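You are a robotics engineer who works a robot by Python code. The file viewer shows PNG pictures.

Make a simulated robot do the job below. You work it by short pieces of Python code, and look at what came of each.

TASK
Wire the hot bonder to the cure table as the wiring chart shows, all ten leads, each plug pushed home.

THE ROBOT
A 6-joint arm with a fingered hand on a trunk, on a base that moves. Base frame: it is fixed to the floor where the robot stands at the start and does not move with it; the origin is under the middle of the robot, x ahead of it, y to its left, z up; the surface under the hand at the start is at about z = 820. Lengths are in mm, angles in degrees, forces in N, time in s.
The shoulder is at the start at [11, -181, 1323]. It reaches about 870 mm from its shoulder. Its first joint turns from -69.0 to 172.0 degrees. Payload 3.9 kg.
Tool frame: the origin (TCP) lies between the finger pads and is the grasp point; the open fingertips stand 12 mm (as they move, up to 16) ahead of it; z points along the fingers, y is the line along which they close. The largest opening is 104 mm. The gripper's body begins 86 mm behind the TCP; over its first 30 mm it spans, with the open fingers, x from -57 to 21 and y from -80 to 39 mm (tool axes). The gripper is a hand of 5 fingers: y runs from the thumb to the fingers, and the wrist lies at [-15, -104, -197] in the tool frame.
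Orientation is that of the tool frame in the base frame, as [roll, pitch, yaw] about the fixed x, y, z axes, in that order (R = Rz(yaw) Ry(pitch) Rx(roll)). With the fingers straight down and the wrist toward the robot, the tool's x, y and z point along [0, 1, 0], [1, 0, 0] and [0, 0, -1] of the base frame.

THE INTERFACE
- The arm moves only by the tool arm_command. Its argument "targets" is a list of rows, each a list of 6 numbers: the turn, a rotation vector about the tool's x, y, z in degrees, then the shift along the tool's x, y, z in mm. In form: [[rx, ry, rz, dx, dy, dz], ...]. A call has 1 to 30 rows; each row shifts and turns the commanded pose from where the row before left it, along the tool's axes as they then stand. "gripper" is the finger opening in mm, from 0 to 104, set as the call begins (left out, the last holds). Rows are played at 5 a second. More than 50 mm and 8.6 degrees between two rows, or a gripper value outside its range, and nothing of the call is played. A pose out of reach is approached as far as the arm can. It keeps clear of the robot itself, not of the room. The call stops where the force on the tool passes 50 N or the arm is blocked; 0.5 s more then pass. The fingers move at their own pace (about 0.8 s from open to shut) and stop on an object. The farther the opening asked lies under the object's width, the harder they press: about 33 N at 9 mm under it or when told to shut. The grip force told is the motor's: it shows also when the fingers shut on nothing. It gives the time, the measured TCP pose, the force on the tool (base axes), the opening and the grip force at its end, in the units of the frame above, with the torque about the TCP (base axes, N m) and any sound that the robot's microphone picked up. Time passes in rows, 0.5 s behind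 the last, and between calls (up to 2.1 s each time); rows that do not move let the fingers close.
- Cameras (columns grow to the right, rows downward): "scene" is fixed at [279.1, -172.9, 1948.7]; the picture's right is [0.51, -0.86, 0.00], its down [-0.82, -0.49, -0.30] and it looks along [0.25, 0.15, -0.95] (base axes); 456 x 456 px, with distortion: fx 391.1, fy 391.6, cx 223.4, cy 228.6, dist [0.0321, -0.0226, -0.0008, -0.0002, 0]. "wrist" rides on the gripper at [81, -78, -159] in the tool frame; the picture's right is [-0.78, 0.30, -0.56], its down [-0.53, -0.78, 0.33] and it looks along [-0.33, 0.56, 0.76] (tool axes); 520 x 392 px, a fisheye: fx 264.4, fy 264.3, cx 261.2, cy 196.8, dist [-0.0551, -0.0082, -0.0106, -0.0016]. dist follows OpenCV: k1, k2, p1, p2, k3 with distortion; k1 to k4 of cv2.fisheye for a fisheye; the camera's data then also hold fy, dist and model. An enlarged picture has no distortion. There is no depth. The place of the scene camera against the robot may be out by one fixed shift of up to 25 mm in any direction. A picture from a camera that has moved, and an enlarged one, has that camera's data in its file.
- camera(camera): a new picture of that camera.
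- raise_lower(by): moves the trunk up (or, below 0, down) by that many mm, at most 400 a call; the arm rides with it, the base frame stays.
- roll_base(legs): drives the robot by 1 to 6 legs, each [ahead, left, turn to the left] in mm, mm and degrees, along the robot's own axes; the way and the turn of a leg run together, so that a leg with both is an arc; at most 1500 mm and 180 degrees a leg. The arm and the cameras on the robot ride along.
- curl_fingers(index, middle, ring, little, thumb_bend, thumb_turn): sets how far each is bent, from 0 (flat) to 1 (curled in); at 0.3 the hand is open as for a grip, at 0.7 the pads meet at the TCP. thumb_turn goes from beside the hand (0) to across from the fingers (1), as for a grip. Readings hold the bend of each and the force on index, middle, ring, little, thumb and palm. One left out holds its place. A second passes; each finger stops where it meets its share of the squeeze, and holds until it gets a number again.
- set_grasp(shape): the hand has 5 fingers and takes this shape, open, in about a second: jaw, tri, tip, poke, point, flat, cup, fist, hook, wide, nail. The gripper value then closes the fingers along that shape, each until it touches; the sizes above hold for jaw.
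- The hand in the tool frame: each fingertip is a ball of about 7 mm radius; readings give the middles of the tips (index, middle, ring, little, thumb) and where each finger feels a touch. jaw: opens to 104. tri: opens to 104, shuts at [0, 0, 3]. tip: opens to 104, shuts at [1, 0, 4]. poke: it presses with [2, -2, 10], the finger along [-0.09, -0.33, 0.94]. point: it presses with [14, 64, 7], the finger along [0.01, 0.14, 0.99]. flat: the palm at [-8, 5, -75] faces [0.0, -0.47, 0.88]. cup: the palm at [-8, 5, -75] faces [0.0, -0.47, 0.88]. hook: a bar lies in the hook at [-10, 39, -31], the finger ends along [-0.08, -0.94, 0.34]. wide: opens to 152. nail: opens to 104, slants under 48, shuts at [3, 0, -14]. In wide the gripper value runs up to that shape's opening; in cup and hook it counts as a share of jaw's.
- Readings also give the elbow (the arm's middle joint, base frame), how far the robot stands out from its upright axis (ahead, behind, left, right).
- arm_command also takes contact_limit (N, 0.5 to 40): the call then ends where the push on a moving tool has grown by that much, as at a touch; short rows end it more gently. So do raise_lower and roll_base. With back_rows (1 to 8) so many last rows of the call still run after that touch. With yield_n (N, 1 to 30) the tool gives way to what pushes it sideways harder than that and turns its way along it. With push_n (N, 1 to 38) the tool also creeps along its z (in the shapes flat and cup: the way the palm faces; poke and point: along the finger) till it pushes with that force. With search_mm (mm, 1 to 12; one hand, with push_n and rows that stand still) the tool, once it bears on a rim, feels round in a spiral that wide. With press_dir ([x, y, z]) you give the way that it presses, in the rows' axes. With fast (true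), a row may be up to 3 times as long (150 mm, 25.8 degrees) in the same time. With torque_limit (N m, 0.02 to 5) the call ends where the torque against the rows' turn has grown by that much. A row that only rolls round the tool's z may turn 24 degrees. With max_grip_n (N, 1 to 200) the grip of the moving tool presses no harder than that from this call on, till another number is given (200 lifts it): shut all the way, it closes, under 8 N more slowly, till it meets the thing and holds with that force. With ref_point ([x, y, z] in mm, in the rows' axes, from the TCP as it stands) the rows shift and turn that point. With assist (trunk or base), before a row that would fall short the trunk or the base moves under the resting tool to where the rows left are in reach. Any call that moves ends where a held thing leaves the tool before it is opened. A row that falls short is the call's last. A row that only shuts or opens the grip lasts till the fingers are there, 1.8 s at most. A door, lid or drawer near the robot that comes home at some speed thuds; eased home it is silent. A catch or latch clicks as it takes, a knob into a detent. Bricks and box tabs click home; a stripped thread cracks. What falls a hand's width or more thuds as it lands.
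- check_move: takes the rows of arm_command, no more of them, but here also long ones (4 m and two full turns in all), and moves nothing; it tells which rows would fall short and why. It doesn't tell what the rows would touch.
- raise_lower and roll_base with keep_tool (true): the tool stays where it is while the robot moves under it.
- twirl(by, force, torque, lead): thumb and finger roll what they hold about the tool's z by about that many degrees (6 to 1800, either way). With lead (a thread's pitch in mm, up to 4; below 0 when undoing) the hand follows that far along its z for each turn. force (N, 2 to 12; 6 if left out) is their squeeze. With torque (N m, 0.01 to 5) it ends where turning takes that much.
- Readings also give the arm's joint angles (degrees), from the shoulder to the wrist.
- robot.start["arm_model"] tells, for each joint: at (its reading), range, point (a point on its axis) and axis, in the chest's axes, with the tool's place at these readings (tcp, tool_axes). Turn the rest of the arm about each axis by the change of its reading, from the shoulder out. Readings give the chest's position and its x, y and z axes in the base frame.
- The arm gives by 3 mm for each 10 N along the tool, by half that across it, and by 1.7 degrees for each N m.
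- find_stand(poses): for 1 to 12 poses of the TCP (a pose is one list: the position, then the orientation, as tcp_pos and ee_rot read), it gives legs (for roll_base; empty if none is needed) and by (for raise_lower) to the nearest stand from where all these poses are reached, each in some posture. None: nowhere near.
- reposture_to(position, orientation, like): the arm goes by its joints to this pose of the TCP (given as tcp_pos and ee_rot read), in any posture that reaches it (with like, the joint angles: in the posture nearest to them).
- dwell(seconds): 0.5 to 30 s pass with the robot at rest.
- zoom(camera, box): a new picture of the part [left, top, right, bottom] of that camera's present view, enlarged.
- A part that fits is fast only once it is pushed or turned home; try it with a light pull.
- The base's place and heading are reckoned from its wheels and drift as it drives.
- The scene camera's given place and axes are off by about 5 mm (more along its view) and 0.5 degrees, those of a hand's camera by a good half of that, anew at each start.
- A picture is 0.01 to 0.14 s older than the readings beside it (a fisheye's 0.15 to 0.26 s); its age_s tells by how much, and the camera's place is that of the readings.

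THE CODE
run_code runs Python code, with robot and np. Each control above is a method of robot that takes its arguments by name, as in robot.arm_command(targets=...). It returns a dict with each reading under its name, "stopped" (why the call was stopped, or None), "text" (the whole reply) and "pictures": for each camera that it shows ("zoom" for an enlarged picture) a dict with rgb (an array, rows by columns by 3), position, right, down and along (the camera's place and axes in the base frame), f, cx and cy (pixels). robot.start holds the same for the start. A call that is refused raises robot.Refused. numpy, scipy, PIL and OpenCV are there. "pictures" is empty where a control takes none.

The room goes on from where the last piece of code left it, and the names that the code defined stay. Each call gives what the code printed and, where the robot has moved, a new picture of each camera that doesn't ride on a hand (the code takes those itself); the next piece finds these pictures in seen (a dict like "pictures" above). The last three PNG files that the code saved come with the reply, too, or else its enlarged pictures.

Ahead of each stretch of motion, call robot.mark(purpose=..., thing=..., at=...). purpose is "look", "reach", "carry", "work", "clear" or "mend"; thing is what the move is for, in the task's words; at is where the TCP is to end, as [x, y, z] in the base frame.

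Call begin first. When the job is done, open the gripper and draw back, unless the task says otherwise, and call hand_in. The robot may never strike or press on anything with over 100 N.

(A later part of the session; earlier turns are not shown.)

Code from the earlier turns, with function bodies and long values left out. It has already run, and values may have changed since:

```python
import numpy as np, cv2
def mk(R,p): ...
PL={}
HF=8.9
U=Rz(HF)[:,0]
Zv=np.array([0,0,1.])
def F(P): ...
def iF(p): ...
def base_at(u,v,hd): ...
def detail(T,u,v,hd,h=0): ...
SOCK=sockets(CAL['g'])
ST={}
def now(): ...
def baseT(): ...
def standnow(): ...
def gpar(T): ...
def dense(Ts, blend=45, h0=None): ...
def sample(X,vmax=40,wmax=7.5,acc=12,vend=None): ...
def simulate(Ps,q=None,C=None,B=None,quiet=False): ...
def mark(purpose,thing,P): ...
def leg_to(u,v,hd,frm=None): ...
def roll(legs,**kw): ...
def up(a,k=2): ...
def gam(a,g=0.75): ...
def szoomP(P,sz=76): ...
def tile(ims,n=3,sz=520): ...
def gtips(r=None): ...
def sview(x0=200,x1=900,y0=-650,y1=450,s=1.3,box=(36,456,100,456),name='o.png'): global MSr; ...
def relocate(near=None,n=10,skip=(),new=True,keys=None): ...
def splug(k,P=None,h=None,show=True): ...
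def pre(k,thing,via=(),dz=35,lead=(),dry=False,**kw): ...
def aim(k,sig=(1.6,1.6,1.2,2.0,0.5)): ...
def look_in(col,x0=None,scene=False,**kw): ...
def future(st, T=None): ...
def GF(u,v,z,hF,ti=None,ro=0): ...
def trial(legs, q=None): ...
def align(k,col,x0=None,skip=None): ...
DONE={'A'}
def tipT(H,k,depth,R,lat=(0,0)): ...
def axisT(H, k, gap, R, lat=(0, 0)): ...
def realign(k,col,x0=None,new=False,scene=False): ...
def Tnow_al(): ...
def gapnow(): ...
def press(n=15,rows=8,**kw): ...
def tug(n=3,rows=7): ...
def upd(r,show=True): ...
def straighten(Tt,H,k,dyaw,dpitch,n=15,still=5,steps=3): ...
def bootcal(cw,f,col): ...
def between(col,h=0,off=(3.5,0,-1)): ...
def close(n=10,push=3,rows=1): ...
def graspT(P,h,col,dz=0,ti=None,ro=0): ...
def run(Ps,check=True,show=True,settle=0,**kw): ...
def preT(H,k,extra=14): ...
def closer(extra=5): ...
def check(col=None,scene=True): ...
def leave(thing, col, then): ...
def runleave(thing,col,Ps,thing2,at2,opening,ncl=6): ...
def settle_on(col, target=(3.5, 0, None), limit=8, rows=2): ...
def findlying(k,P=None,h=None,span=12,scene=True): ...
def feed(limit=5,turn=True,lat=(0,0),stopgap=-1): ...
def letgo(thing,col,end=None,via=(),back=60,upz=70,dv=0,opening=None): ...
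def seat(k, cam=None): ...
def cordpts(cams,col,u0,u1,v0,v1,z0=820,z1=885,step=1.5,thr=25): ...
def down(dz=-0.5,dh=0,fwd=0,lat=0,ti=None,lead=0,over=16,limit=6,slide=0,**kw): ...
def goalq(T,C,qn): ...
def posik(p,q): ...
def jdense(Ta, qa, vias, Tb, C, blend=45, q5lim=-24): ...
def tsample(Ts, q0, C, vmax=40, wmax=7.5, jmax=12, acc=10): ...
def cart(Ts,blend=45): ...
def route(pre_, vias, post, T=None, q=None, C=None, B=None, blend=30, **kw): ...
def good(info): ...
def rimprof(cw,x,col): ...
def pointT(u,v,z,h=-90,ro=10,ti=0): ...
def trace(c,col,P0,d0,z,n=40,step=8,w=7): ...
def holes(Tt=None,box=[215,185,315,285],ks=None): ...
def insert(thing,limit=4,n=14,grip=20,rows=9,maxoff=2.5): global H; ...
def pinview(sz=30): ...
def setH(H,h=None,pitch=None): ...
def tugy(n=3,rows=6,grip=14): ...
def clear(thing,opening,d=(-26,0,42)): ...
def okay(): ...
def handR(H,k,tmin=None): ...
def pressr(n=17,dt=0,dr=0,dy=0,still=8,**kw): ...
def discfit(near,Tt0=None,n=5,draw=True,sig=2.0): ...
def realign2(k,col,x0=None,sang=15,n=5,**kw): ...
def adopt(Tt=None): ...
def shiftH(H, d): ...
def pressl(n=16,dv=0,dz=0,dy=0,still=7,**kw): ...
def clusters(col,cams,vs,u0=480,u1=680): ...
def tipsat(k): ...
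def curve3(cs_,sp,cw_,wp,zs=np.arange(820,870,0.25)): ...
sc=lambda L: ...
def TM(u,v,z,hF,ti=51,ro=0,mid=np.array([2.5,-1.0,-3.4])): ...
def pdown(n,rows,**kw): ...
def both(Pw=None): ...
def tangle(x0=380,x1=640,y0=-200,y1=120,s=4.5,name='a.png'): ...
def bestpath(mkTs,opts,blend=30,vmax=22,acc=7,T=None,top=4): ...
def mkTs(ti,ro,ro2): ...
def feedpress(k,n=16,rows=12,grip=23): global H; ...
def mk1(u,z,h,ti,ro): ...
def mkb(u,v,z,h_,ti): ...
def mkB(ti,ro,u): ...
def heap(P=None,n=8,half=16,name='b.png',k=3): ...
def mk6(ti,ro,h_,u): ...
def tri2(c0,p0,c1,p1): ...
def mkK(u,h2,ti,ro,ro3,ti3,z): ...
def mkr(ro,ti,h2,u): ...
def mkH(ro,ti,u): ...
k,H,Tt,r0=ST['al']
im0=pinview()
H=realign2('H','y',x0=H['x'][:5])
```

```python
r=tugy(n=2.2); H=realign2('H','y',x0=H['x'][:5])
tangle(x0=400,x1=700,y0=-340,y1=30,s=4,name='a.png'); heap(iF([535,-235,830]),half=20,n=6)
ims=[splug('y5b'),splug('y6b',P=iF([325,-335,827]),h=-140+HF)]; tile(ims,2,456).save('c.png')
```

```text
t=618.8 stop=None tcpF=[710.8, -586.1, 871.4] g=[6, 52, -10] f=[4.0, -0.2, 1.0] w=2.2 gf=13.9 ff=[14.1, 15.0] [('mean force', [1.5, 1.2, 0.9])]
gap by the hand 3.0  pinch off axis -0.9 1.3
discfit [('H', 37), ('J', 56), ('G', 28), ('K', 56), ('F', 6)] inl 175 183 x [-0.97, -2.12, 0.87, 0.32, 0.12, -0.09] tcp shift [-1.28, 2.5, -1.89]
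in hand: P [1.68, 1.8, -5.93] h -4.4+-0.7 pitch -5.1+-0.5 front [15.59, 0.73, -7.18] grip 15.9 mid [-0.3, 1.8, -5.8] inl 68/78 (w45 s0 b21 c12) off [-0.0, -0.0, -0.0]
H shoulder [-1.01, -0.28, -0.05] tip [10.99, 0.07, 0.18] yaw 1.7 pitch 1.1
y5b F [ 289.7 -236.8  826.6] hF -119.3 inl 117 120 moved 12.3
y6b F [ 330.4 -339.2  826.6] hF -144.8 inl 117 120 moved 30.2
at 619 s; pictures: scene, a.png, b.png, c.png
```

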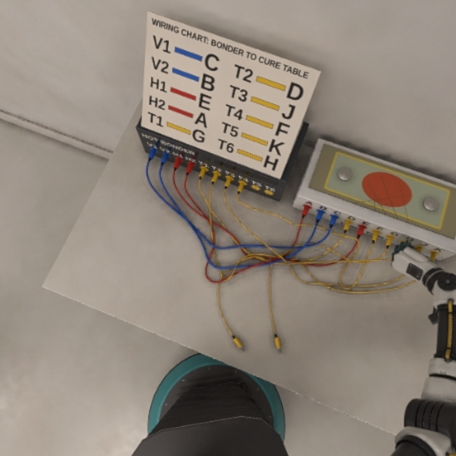

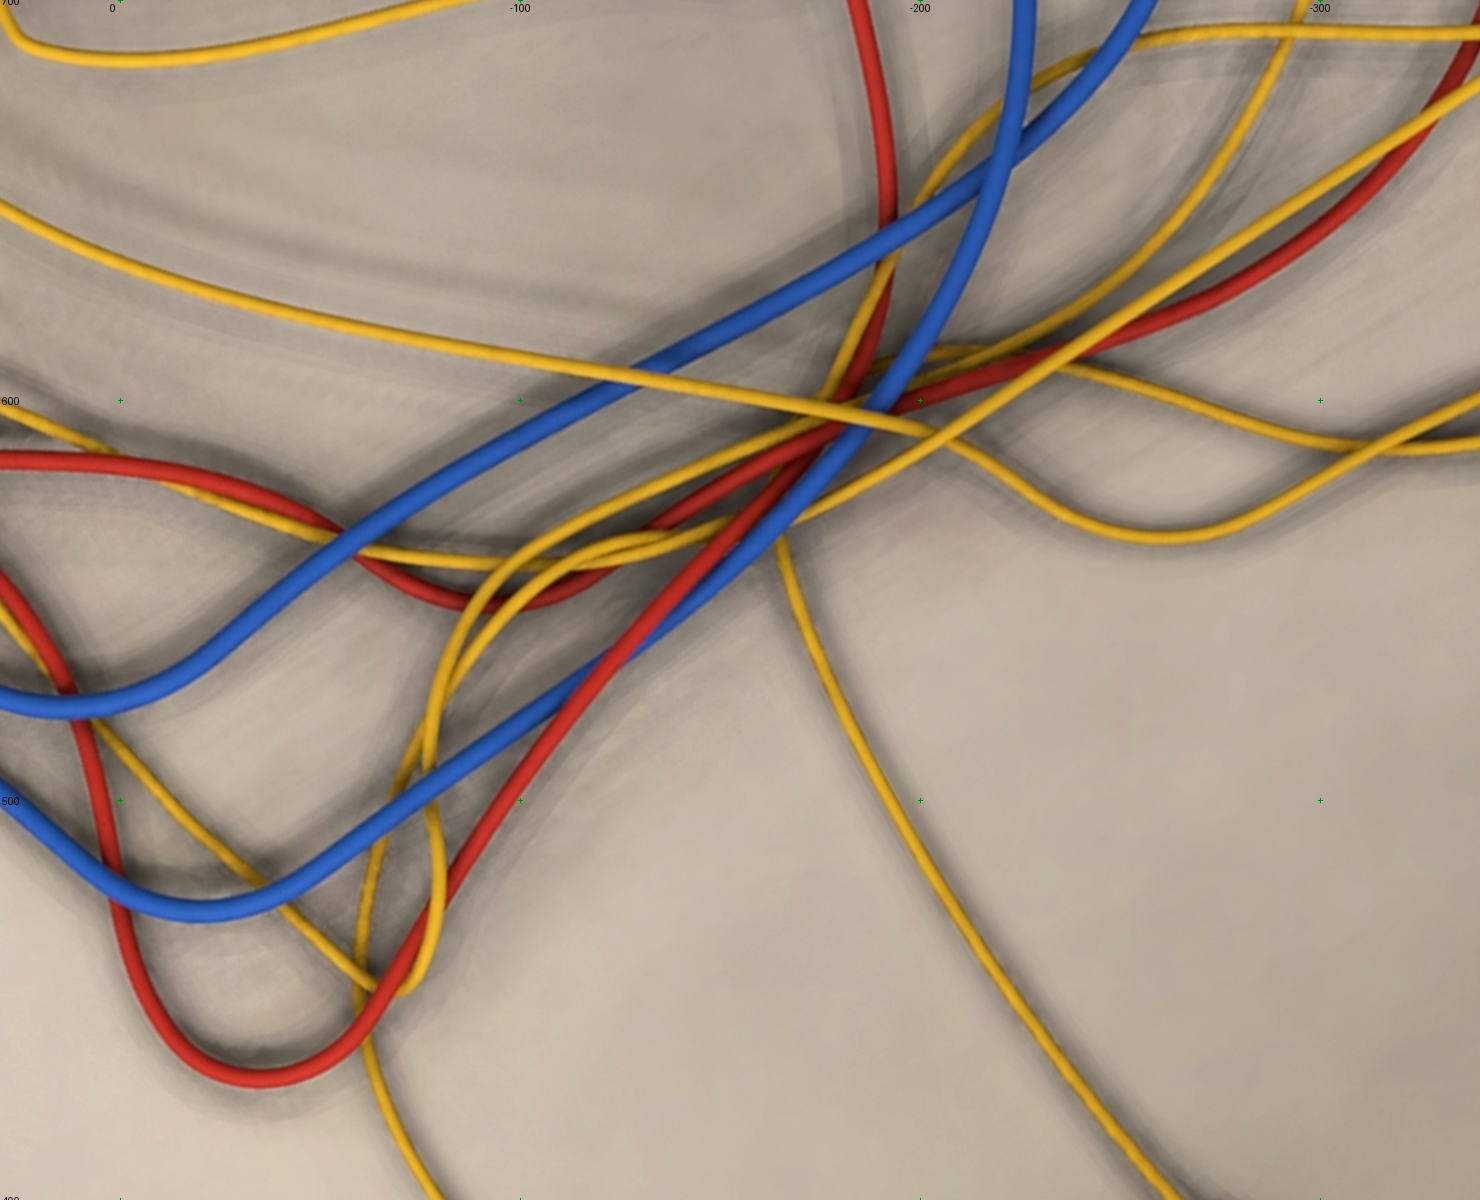

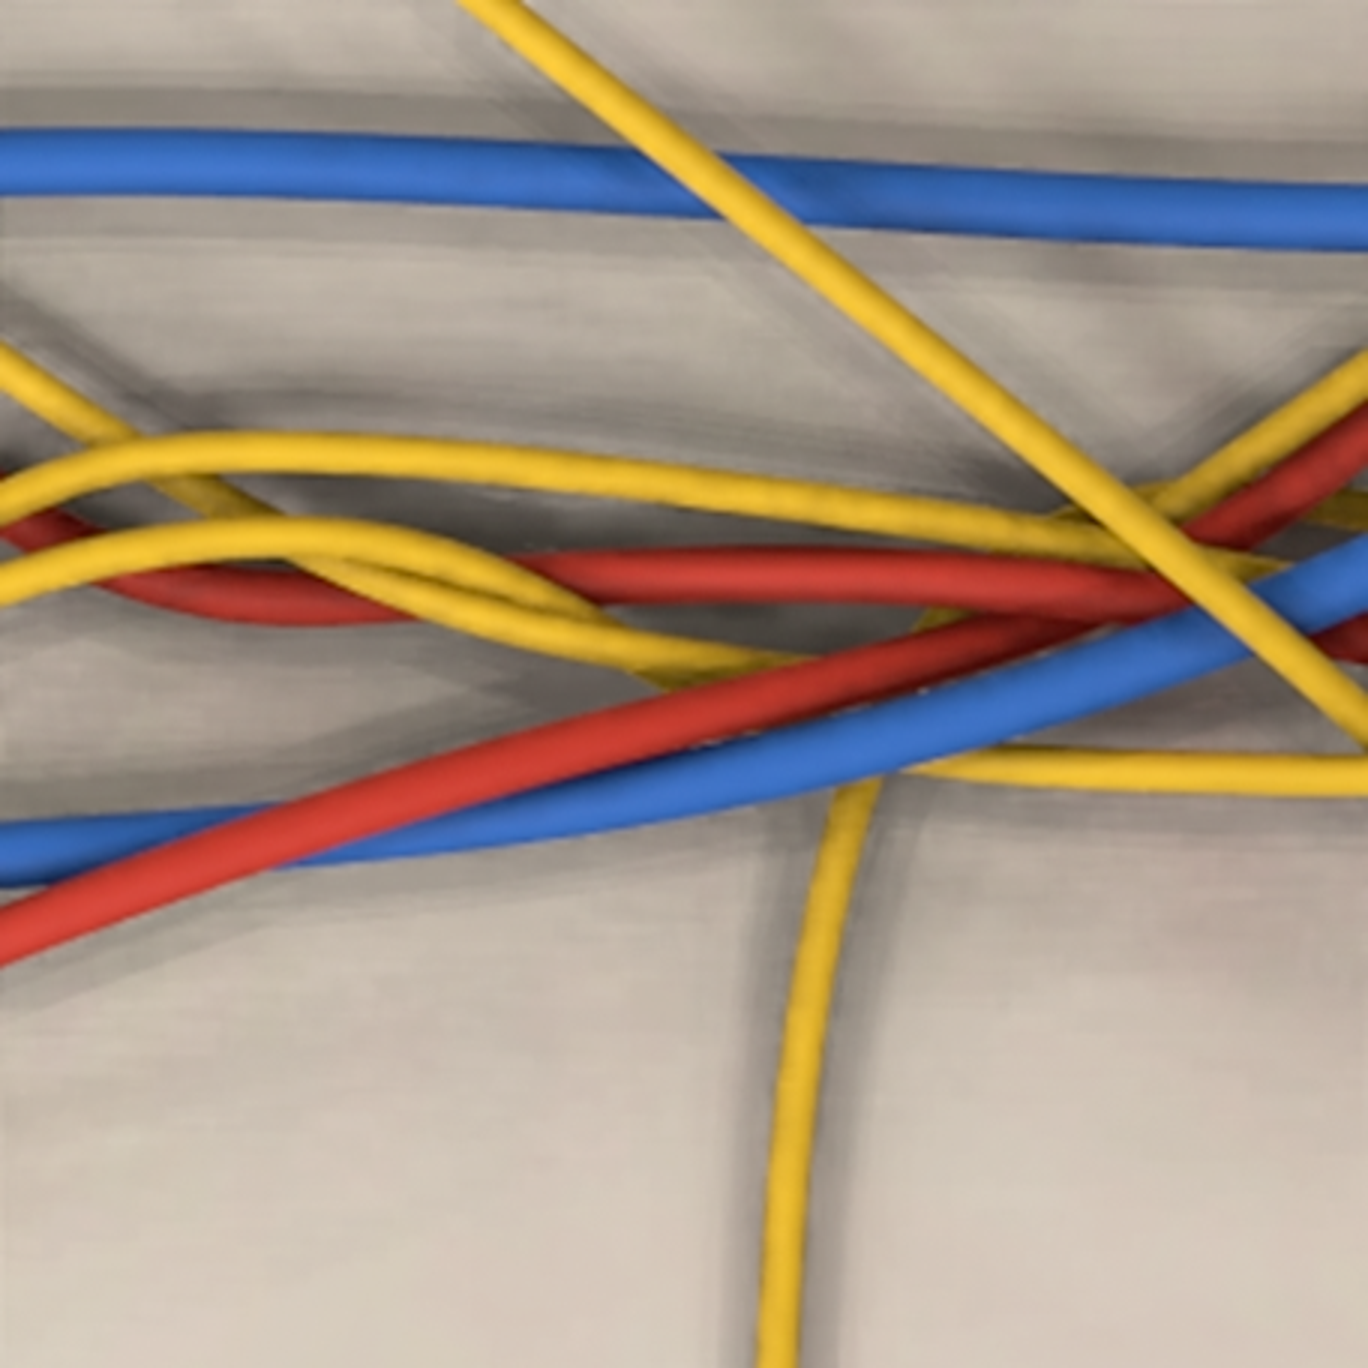

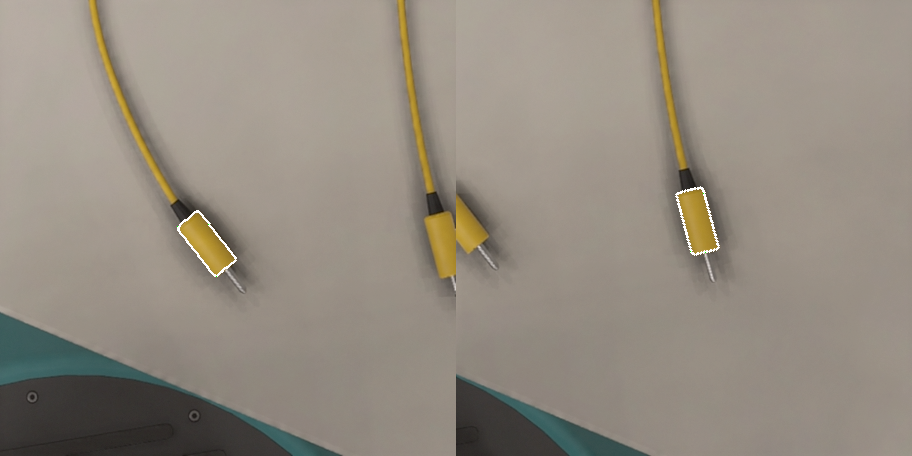

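```python
import inspect
names=['bestpath','plan','run','good','GF','graspT','findlying','down','okay','close','look_in','both','preT','realign2','closer','feedpress','tugy','clear','detail','base_at','baseT','leg_to','roll','discfit','adopt','seat','szoomP','sview','tangle','heap','shiftH','setH','feed','press','pressl','now','pinview','holes','tile']
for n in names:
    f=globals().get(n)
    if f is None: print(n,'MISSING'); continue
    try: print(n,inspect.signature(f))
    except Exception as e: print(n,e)
T=now(); print(F(T[:3,3]))
print(DONE, ST, PL.get('y5b'),PL.get('y6b'))
print({k:np.round(F(v),1) for k,v in SOCK.items()})
```

```text
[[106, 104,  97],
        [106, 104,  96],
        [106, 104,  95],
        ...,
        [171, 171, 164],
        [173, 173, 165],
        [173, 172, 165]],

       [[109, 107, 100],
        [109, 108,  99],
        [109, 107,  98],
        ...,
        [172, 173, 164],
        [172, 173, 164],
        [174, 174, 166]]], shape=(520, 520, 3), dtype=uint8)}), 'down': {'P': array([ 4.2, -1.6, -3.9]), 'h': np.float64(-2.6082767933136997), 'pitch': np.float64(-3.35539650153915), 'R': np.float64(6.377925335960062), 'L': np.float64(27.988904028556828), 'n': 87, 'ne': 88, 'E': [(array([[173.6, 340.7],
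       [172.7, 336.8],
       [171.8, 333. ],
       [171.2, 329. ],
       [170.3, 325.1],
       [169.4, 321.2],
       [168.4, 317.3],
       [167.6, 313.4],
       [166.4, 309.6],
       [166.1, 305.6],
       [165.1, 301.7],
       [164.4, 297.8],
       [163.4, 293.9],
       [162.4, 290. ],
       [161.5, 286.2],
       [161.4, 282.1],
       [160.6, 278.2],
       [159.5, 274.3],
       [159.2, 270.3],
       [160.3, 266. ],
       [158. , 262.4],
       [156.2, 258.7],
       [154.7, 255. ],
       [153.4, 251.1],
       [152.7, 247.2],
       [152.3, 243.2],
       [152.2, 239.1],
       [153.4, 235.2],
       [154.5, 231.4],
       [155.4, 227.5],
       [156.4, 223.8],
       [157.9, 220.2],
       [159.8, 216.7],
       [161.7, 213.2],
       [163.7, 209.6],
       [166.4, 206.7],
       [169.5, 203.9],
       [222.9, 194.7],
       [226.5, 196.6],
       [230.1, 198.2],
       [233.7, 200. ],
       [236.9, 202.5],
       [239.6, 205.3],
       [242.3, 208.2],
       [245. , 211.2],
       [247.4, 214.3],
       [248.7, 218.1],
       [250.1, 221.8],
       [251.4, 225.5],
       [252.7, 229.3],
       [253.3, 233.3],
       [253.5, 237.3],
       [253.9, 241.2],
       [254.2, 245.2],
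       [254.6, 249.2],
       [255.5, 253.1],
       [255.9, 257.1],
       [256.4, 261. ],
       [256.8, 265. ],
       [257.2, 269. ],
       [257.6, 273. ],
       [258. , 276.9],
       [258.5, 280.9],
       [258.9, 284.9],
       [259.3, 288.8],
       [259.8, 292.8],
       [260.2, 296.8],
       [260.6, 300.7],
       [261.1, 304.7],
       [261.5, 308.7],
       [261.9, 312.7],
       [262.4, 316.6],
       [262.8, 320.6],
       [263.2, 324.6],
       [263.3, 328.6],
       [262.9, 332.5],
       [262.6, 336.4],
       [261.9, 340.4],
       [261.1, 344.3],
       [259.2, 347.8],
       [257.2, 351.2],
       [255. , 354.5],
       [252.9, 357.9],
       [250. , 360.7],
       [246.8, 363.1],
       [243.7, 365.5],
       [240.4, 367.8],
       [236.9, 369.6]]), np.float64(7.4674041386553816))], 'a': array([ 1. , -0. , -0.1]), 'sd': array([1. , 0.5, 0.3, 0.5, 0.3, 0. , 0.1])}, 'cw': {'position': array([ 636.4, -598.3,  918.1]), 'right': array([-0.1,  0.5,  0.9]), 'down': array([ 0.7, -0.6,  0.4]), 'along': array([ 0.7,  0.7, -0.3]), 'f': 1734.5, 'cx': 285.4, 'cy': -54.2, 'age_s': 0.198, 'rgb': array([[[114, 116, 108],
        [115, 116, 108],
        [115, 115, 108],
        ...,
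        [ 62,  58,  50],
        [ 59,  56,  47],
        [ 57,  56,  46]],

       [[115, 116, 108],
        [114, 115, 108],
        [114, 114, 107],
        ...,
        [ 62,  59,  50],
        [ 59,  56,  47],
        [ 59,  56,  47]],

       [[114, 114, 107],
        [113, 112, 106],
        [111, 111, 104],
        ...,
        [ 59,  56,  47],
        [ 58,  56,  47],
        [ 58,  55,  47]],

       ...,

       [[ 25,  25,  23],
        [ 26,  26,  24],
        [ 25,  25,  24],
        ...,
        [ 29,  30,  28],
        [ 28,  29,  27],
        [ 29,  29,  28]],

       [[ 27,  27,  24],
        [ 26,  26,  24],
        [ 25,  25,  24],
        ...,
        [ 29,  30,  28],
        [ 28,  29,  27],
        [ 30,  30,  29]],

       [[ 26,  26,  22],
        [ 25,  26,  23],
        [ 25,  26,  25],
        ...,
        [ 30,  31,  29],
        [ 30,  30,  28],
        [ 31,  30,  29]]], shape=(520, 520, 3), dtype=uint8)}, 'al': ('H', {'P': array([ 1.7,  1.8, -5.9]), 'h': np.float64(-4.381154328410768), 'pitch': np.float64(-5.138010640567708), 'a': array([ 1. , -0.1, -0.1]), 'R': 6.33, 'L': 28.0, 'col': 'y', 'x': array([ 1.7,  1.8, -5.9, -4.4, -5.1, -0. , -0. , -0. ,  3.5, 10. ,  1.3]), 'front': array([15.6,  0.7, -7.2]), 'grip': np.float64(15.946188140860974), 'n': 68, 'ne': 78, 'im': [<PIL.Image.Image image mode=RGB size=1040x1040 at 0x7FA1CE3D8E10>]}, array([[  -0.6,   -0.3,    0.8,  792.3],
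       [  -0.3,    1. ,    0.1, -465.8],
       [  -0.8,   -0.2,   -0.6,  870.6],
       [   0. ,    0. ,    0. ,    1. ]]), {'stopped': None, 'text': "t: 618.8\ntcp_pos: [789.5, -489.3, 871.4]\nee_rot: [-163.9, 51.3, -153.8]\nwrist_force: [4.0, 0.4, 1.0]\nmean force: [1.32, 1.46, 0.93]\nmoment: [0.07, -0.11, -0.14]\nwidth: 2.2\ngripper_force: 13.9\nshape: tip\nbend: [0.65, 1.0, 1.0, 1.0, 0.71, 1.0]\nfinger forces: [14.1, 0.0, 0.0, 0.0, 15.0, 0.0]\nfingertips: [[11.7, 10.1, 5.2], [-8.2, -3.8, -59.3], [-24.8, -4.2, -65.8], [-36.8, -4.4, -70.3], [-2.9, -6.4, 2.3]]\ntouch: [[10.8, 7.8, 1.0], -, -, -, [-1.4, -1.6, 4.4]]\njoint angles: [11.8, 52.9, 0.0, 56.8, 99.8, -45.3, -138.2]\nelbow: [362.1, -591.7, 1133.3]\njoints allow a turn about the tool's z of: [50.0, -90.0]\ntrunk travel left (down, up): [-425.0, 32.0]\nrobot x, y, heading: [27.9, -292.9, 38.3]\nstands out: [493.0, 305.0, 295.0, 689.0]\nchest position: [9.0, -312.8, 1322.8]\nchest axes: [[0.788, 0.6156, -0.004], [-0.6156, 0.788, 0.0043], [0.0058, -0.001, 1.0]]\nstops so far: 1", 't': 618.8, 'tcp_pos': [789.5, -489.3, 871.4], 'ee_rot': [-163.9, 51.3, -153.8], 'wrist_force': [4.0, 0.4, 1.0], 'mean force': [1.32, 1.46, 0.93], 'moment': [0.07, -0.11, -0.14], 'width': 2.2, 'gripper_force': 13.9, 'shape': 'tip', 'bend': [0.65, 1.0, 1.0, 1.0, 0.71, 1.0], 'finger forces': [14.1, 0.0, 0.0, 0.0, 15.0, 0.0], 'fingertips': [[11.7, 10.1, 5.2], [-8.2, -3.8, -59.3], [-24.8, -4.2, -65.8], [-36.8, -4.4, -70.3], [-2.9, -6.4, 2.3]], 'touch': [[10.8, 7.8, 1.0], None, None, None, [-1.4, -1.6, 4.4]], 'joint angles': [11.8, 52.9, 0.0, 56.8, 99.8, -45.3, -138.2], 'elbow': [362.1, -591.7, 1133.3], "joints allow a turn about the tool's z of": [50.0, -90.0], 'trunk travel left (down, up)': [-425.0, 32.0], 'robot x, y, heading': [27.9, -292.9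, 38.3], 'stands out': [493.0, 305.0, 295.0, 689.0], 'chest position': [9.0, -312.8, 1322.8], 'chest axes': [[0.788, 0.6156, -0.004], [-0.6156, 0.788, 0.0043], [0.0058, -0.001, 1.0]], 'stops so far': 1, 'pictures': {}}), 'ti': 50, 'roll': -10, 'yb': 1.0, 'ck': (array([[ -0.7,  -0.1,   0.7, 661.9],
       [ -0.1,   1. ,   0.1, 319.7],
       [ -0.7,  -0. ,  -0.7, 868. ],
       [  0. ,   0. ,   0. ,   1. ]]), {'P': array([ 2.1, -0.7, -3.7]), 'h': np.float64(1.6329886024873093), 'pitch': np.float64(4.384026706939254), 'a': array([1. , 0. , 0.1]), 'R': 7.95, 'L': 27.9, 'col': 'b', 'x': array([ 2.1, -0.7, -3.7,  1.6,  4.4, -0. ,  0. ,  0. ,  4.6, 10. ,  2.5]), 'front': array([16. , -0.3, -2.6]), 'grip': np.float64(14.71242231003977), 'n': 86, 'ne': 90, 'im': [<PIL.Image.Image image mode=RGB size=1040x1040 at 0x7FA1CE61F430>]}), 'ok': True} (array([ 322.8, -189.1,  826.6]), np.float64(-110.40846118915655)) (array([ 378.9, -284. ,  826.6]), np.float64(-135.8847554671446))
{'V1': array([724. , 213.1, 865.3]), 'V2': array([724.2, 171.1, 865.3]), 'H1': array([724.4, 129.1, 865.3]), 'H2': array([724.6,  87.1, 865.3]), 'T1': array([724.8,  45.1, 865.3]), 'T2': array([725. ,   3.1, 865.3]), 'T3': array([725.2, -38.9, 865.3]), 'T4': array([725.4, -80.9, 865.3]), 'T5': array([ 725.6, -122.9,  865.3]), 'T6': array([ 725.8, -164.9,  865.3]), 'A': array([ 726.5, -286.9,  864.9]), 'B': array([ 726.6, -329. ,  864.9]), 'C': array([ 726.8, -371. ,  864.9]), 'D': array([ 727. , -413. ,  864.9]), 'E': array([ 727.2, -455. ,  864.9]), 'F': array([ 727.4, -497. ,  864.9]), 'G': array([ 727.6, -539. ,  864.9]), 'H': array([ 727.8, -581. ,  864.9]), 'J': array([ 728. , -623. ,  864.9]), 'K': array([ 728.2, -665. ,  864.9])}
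at 619 s; pictures: none, as the robot has not moved
```

```python
DONE.add('H')
P5,h5=PL['y5b']; P6,h6=PL['y6b']
Tg5=graspT(P5,h5,'y',-1.5,50); Tg6=graspT(P6,h6,'y',-1.5,50)
Ti5=GF(709,-123,870,0,50,0); Ti6=GF(709,-165,870,0,50,0)
for st in [(-17,170,23),(-17,120,23),(-17,80,23),(-17,40,23),(-17,0,23),(-17,120,31),(-17,60,31),(-17,0,31),(-17,100,15),(-17,40,15)]:
    print(st)
    for nm,T in (('g5',Tg5),('g6',Tg6),('T5',Ti5),('T6',Ti6)):
        print('   ',nm,detail(T,*st))
sview()
```

```text
(-17, 170, 23)
    g5 m 4 q [-31, 21, 102, -38, -90, 50] col 79 tb 22 bx 376
    g6 m 6 q [-17, 38, 82, -11, -99, 62] col 134 tb 28 bx 266
    T5 m 20 q [29, 42, 42, 94, -53, -139] col 167 tb 113 bx 45
    T6 m -50 q [34, 45, 32, 97, -57, -147] col 178 tb 116 bx 50
(-17, 120, 23)
    g5 m 3 q [-26, 12, 102, -47, -91, 45] col 33 tb 21 bx 376
    g6 m 6 q [-14, 31, 84, -18, -104, 59] col 111 tb 27 bx 266
    T5 m 20 q [24, 39, 55, 86, -48, -128] col 150 tb 113 bx 45
    T6 m 20 q [28, 42, 45, 93, -52, -137] col 164 tb 113 bx 45
(-17, 80, 23)
    g5 m -1 q [-23, 4, 101, -54, -91, 42] col -2 tb 20 bx 376
    g6 m 5 q [-11, 26, 86, -24, -107, 57] col 92 tb 26 bx 266
    T5 m 20 q [23, 35, 61, 79, -46, -121] col 136 tb 113 bx 45
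    T6 m 20 q [24, 39, 55, 87, -48, -128] col 151 tb 113 bx 45
(-17, 40, 23)
    g5 m -21 q [-20, -2, 99, -61, -90, 40] col -42 tb 20 bx 376
    g6 m 5 q [-9, 20, 86, -30, -109, 55] col 68 tb 25 bx 266
    T5 m 20 q [23, 31, 65, 71, -45, -116] col 121 tb 113 bx 45
    T6 m 20 q [23, 35, 61, 79, -46, -121] col 137 tb 113 bx 45
(-17, 0, 23)
    g5 m -39 q [-18, -9, 96, -67, -90, 40] col -78 tb 20 bx 376
    g6 m 4 q [-6, 14, 85, -37, -111, 54] col 41 tb 24 bx 266
    T5 m 20 q [24, 26, 66, 63, -45, -111] col 103 tb 113 bx 45
    T6 m 20 q [23, 31, 64, 71, -45, -116] col 122 tb 113 bx 45
(-17, 120, 31)
    g5 m 5 q [-34, 17, 105, -39, -97, 54] col 60 tb 24 bx 376
    g6 m 9 q [-28, 40, 91, -2, -106, 73] col 147 tb 35 bx 266
    T5 m 20 q [9, 50, 62, 101, -39, -126] col 174 tb 113 bx 45
    T6 m 20 q [11, 53, 53, 110, -44, -136] col 181 tb 113 bx 45
(-17, 60, 31)
    g5 m 3 q [-28, 6, 104, -50, -97, 48] col 8 tb 22 bx 376
    g6 m 3 q [-21, 31, 92, -13, -112, 68] col 113 tb 31 bx 266
    T5 m 20 q [9, 44, 70, 85, -36, -113] col 159 tb 113 bx 45
    T6 m 20 q [9, 49, 65, 97, -38, -122] col 170 tb 113 bx 45
(-17, 0, 31)
    g5 m -25 q [-22, -4, 100, -60, -97, 45] col -49 tb 21 bx 376
    g6 m -50 q [-15, 21, 92, -24, -115, 63] col 76 tb 29 bx 265
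    T5 m 20 q [12, 36, 74, 69, -37, -103] col 134 tb 113 bx 45
    T6 m 20 q [10, 42, 72, 80, -36, -110] col 151 tb 113 bx 45
(-17, 100, 15)
    g5 m -8 q [-19, 2, 97, -57, -84, 36] col -15 tb 19 bx 376
    g6 m 4 q [-3, 20, 79, -33, -101, 49] col 70 tb 22 bx 266
    T5 m 20 q [36, 27, 47, 74, -52, -132] col 123 tb 113 bx 45
    T6 m 17 q [42, 30, 35, 80, -55, -141] col 145 tb 113 bx 45
(-17, 40, 15)
    g5 m -36 q [-16, -8, 95, -67, -84, 36] col -73 tb 19 bx 376
    g6 m 4 q [0, 12, 80, -42, -104, 48] col 34 tb 22 bx 266
    T5 m 20 q [34, 21, 54, 65, -50, -123] col 93 tb 113 bx 45
    T6 m 20 q [35, 25, 50, 72, -51, -129] col 114 tb 113 bx 45
at 619 s; pictures: o.png
```

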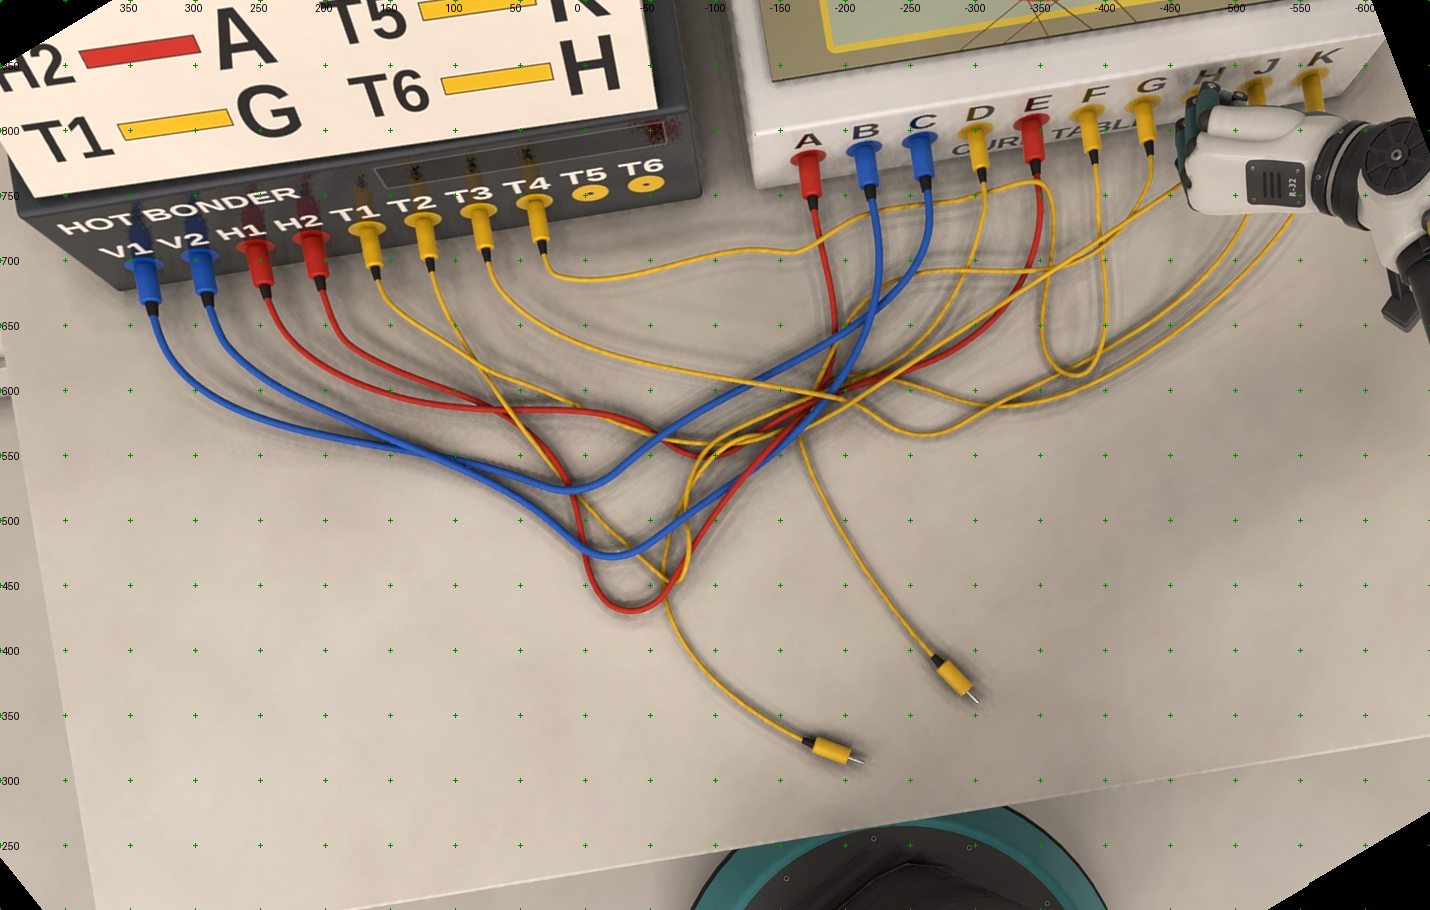

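```python
st=(-18,125,31)
Tpre=graspT(P6,h6+10,'y',50,49)
for nm,T in (('g5',Tg5),('g6',Tg6),('g6+3',graspT(P6,h6+3,'y',-1.5,50)),('pre',Tpre),('T5',Ti5),('T6',Ti6)):
    print('   ',nm,detail(T,*st))
M=base_at(*st)@np.linalg.inv(baseT()); Ttr=np.linalg.inv(M)@Tpre
print(F(Ttr[:3,3]), leg_to(*st))
T=now()
def mkTs(v1,h1,ti1,r1,u2,v2,h2,r2,z2):
    return [mk(T[:3,:3],T[:3,3]-10*U+20*Zv),GF(655,v1,900,h1,ti1,r1),GF(u2,v2,z2,h2,44,r2),GF(440,-710,905,-108,48,r2*0.3),Ttr]
import itertools
opts=list(itertools.product([-590],[-8,-15],[40,46],[-28,-18],[580,560],[-620,-650],[-60],[-20,-10],[905]))
out=bestpath(mkTs,opts,blend=30,vmax=34,acc=9)
print(out[0][3])
```

```text
g5 m 5 q [-35, 18, 105, -38, -96, 54] col 65 tb 24 bx 376
    g6 m 9 q [-28, 41, 91, -1, -106, 73] col 149 tb 35 bx 266
    g6+3 m 10 q [-29, 40, 92, -3, -104, 72] col 150 tb 34 bx 275
    pre m 10 q [-44, 55, 109, 9, -105, 82] col 194 tb 95 bx 299
    T5 m 20 q [10, 50, 61, 102, -40, -128] col 175 tb 113 bx 45
    T6 m 20 q [12, 53, 51, 110, -45, -138] col 181 tb 113 bx 45
[ 332.2 -752.3  879.7] [213.2094061418131, 356.791592611723, 0.303987799052166]
(-590, -8, 40, -28, 580, -620, -60, -20, 905) n 25 dq 20 q5 37 tb 95 bx 54 col 165 [22. 71. 35. 63. 10. 34.]
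(-590, -8, 40, -28, 580, -650, -60, -20, 905) n 25 dq 20 q5 37 tb 95 bx 54 col 178 [22. 76. 35. 63. 10. 34.]
(-590, -8, 40, -28, 560, -620, -60, -20, 905) n 25 dq 20 q5 37 tb 95 bx 54 col 171 [22. 74. 35. 63. 10. 34.]
(-590, -8, 40, -28, 560, -650, -60, -20, 905) n 25 dq 20 q5 37 tb 95 bx 54 col 179 [22. 76. 35. 63. 10. 34.]
{'err': np.float64(0.023489197501055922), 'dq': np.float64(20.22462543010643), 'col': np.float64(164.85586238580663), 'tb': np.float64(95.01594797810935), 'bx': np.float64(54.47791823549947), 'jm': array([21.9, 71.3, 35.1, 63. ,  9.8, 33.8]), 'q5': np.float64(37.139763472779855), 'q': array([ -44.1,   55.9,  108.7,    8.9, -105.2,   82.4]), 'Q': array([[  11.8,   52.9,   56.8,   99.8,  -45.3, -138.2],
       [  10.5,   54. ,   58. ,  101. ,  -45.2, -137.6],
       [   3.8,   57.1,   67.1,   98.5,  -40.6, -128.4],
       [  -1.4,   57.8,   75.9,   83.4,  -37.1, -110.1],
       [  -4.4,   57. ,   82.8,   64.3,  -39.5,  -89.9],
       [  -4.5,   54.9,   86.9,   50.2,  -46.7,  -76. ],
       [  -5.6,   53.7,   90. ,   40.9,  -50.8,  -63.6],
       [  -8.1,   53.6,   92.3,   34.5,  -50.9,  -51.8],
       [ -10. ,   53.1,   94.2,   28.2,  -52.2,  -40.9],
       [ -11.3,   52.3,   95.7,   22.4,  -54.5,  -31. ],
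       [ -12. ,   51.2,   96.8,   17.1,  -57.6,  -22.2],
       [ -12.2,   49.7,   97.7,   12.3,  -61.4,  -14.5],
       [ -12.2,   48.3,   98.3,    8.1,  -65.5,   -7.6],
       [ -14.4,   48.5,   99.8,    4.8,  -68.7,    1.1],
       [ -18.6,   50.2,  101.9,    2.5,  -71.4,   11.5],
       [ -22.5,   51.8,  103.8,    0.6,  -74.7,   21.2],
       [ -26.1,   53.2,  105.3,   -0.6,  -78.5,   30.3],
       [ -29.2,   54.5,  106.5,   -1.1,  -82.6,   38.7],
       [ -31.9,   55.5,  107.4,   -0.9,  -87. ,   46.5],
       [ -34.4,   56.4,  108.1,    0. ,  -91.4,   54. ],
       [ -36.9,   56.4,  108.6,    1.2,  -95.6,   61.1],
       [ -39.4,   56. ,  108.9,    2.8,  -99.3,   68.1],
       [ -41.3,   55.9,  108.9,    4.8, -102. ,   73.7],
       [ -42.7,   55.9,  108.9,    6.7, -103.7,   78. ],
       [ -43.7,   55.9,  108.8,    8.1, -104.8,   80.9],
       [ -44.1,   55.9,  108.7,    8.9, -105.2,   82.4]])}
at 619 s; pictures: none, as the robot has not moved
```

```python
Ps=[T,T]+list(out[0][2])
mark('clear','plug in socket H',Ttr[:3,3])
r=run(Ps,gripper=23,contact_limit=None) if False else run(Ps,gripper=23)
print(r['stopped'])
im=seat('H'); 
c=szoomP(SOCK['H']-25*U,24)
tile([im,up(gam(c['rgb']))],2,620).save('a.png')
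```

```text
t=625.8 stop=None tcpF=[333.0, -750.6, 880.2] g=[-135, 49, 0] f=[-0.1, -0.1, 0.4] w=25.8 gf=0.1 ff=[0.0, 0.0] 
None
H gap 0.6 side 0.4 71 84 |
at 626 s; pictures: scene, a.png
```

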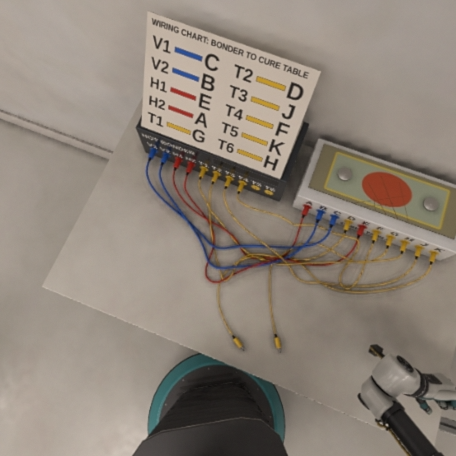

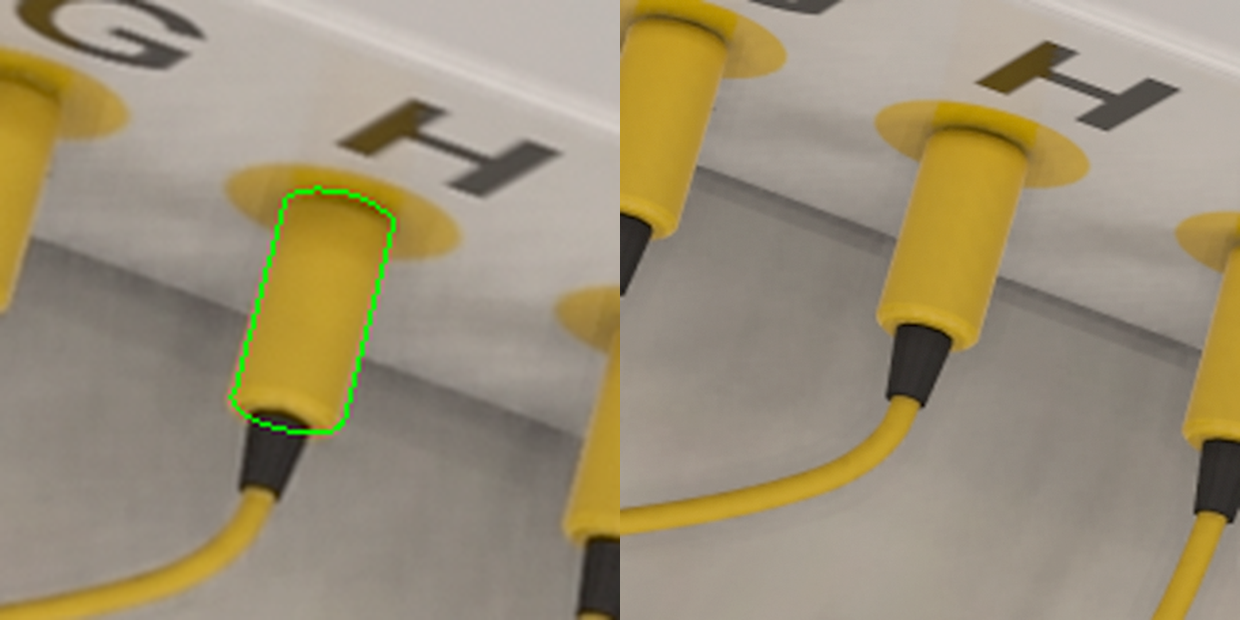

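```python
mark('reach','free plug of the yellow lead from K',Tpre[:3,3])
r=roll([leg_to(*st)])
print(r['stopped'], r['robot x, y, heading'])
print(F(now()[:3,3]))
sview()
```

```text
t=629.0 stop=None tcpF=[336.8, -346.7, 878.6] g=[-135, 49, 0] f=[-1.0, -0.3, -0.3] w=25.8 gf=0.0 ff=[0.0, 0.1] 
stand [-16.2 117.9  30.5]
None [-24.3, 112.3, 38.1]
[ 336.8 -346.7  878.6]
at 629 s; pictures: scene, o.png
```

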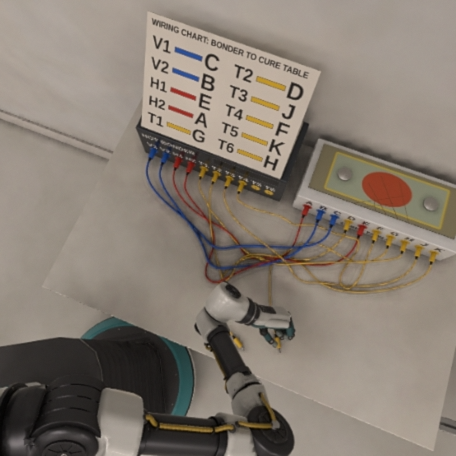

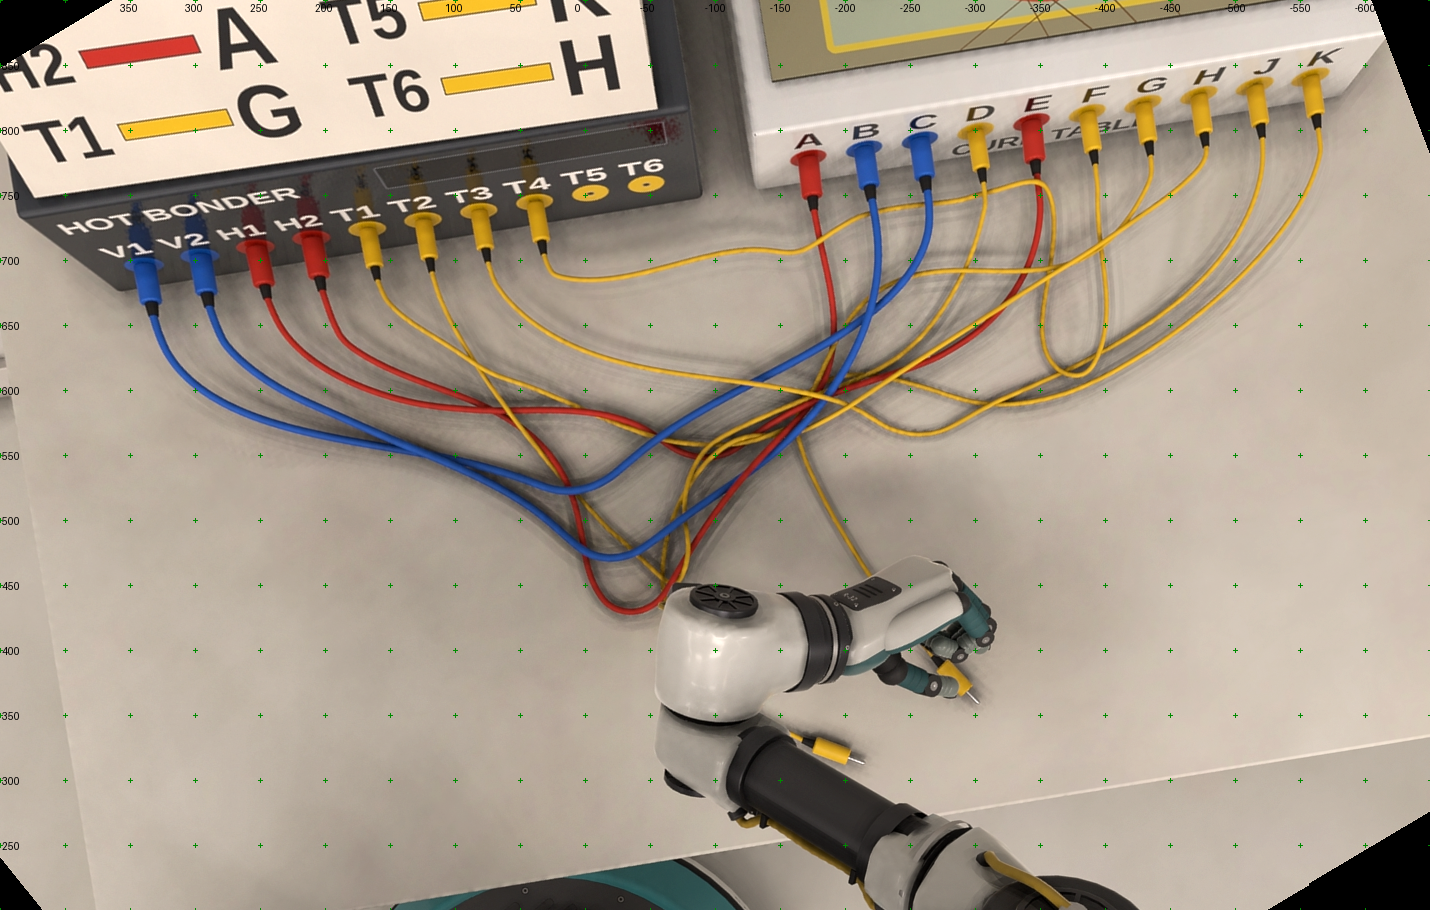

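```python
im=findlying('y6b',span=16); im.save('a.png')
k,f,Tt,c=ST['aim']
Tg=graspT(f['P'],f['h'],'y',-1.8,50)
Ps=sample(dense([Tt,mk(Tg[:3,:3],Tg[:3,3]+15*Zv),Tg],blend=7),vmax=12,acc=6); i=simulate(Ps,quiet=True); print({k_:i[k_] for k_ in ('err','dq','col','tb','q')})
```

```text
y6b F [ 330.  -344.   825.6] hF -145.0 107 107 [0.3 1.2 0.6 0.5]
{'err': np.float64(0.027255759178852423), 'dq': np.float64(4.78241278851003), 'col': np.float64(145.84072197345535), 'tb': np.float64(32.7298939125418), 'q': array([ -26.3,   39.5,   90.5,   -3. , -106.5,   72. ])}
at 629 s; pictures: a.png
```

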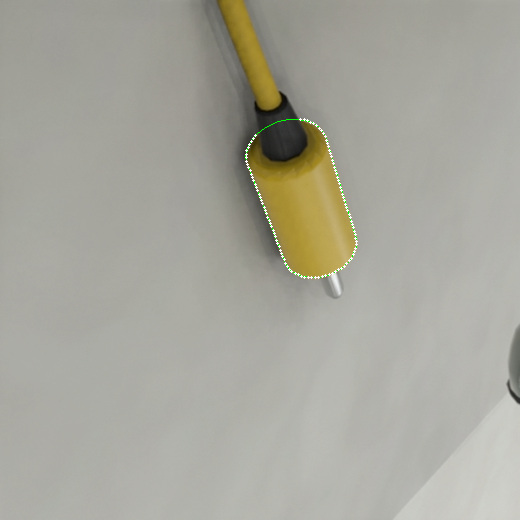

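```python
mark('reach','free plug of the yellow lead from K',Tg[:3,3])
im=down(ti=50,dz=-1.8,over=15)
okay()
im.save('b.png')
both()
```

```text
t=632.2 stop=stopped in row 6: the force on the tool changed by as much as was asked; th tcpF=[338.3, -341.0, 831.1] g=[-145, 50, 0] f=[0.7, -1.0, 2.8] w=17.0 gf=10.0 ff=[7.5, 4.5] 
plug from between the tips [3.9, -0.5, -1.4] h -0.4 inl 58 58 tips [[-3.6, 11.4, 0.0], [-4.2, -10.5, 2.8]] [[1.6, 8.7, 5.8], None, None, None, [-0.1, -5.8, 1.3]]
ok True
okay True [ 3.9 -0.5 -1.4]
at 632 s; pictures: scene, b.png, a.png
```

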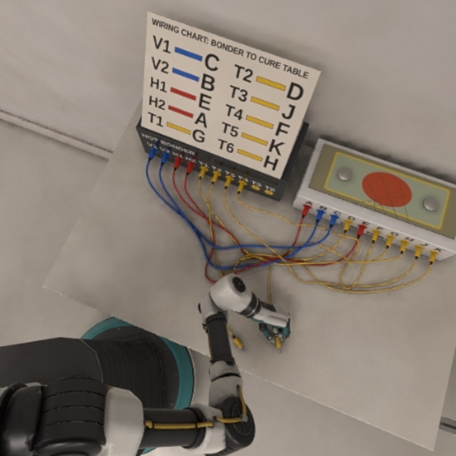

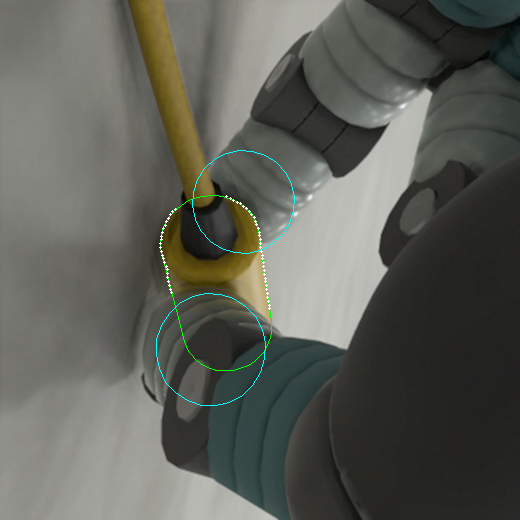

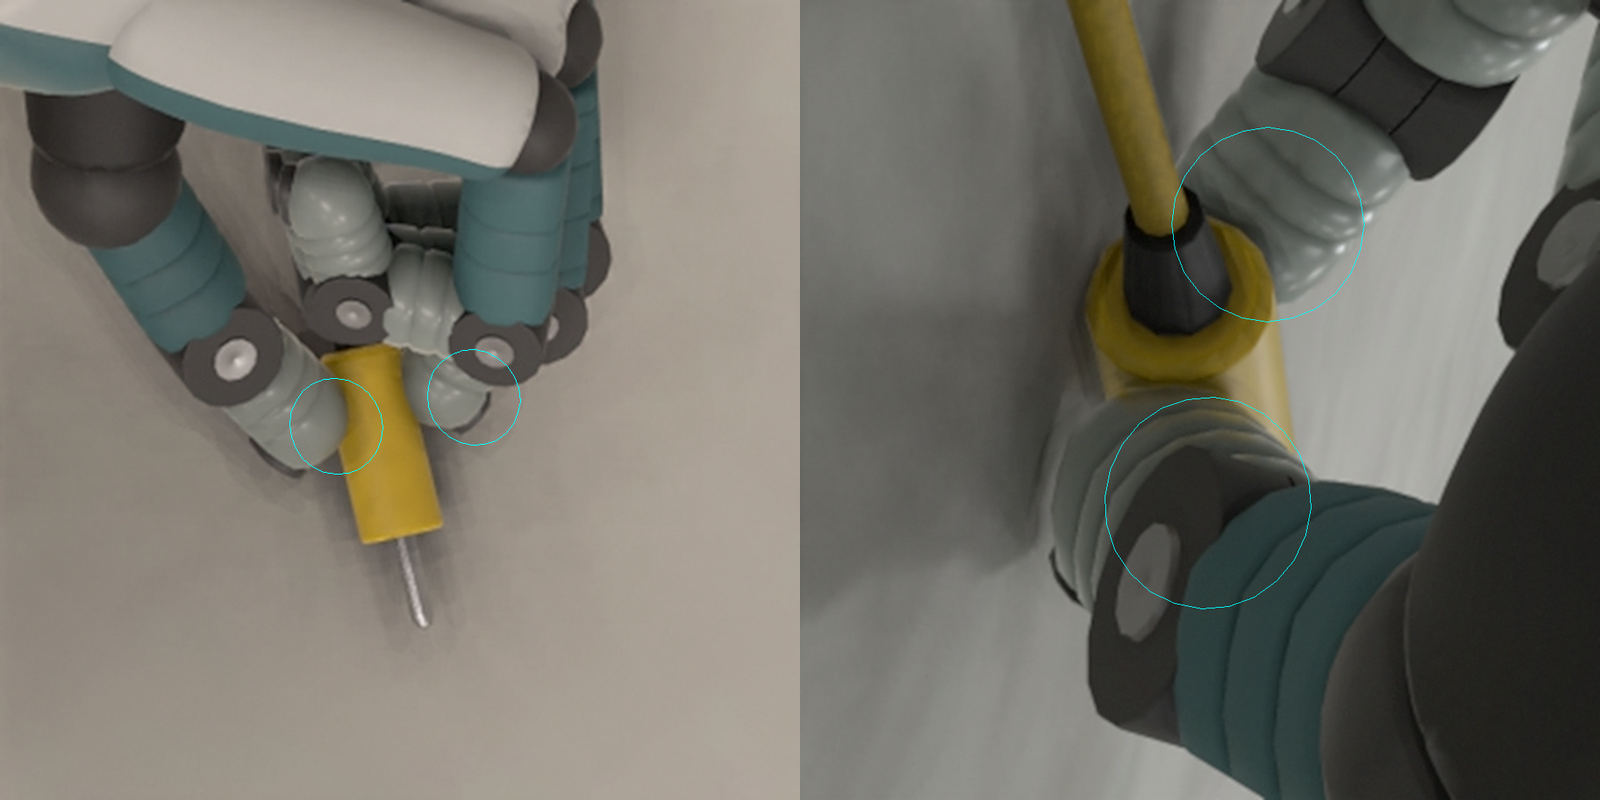

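```python
r=close(12,4.5,3)
H=look_in('y')
gt=gtips(); print('below',H['P'][2]-(gt[0]+gt[4])[2]/2, H['P'],H['h'],H['pitch'])
both()
```

```text
t=633.1 stop=None tcpF=[337.2, -340.1, 830.4] g=[-145, 50, 0] f=[2.7, 0.2, 4.1] w=12.7 gf=11.9 ff=[12.9, 9.0] [('mean force', [1.0, -0.0, 4.1])]
in hand: P [7.55, -0.01, -4.08] h -0.9+-0.4 pitch -2.8+-0.4 front [21.53, -0.23, -4.78] grip 20.2 mid [1.4, 0.5, -1.9] inl 90/92 (w50 s0 b21 c21) off [0.0, 0.0, -0.0]
below -2.222238264063937 [ 7.5 -0.  -4.1] -0.926266725959868 -2.842658348726632
at 633 s; pictures: scene, a.png
```

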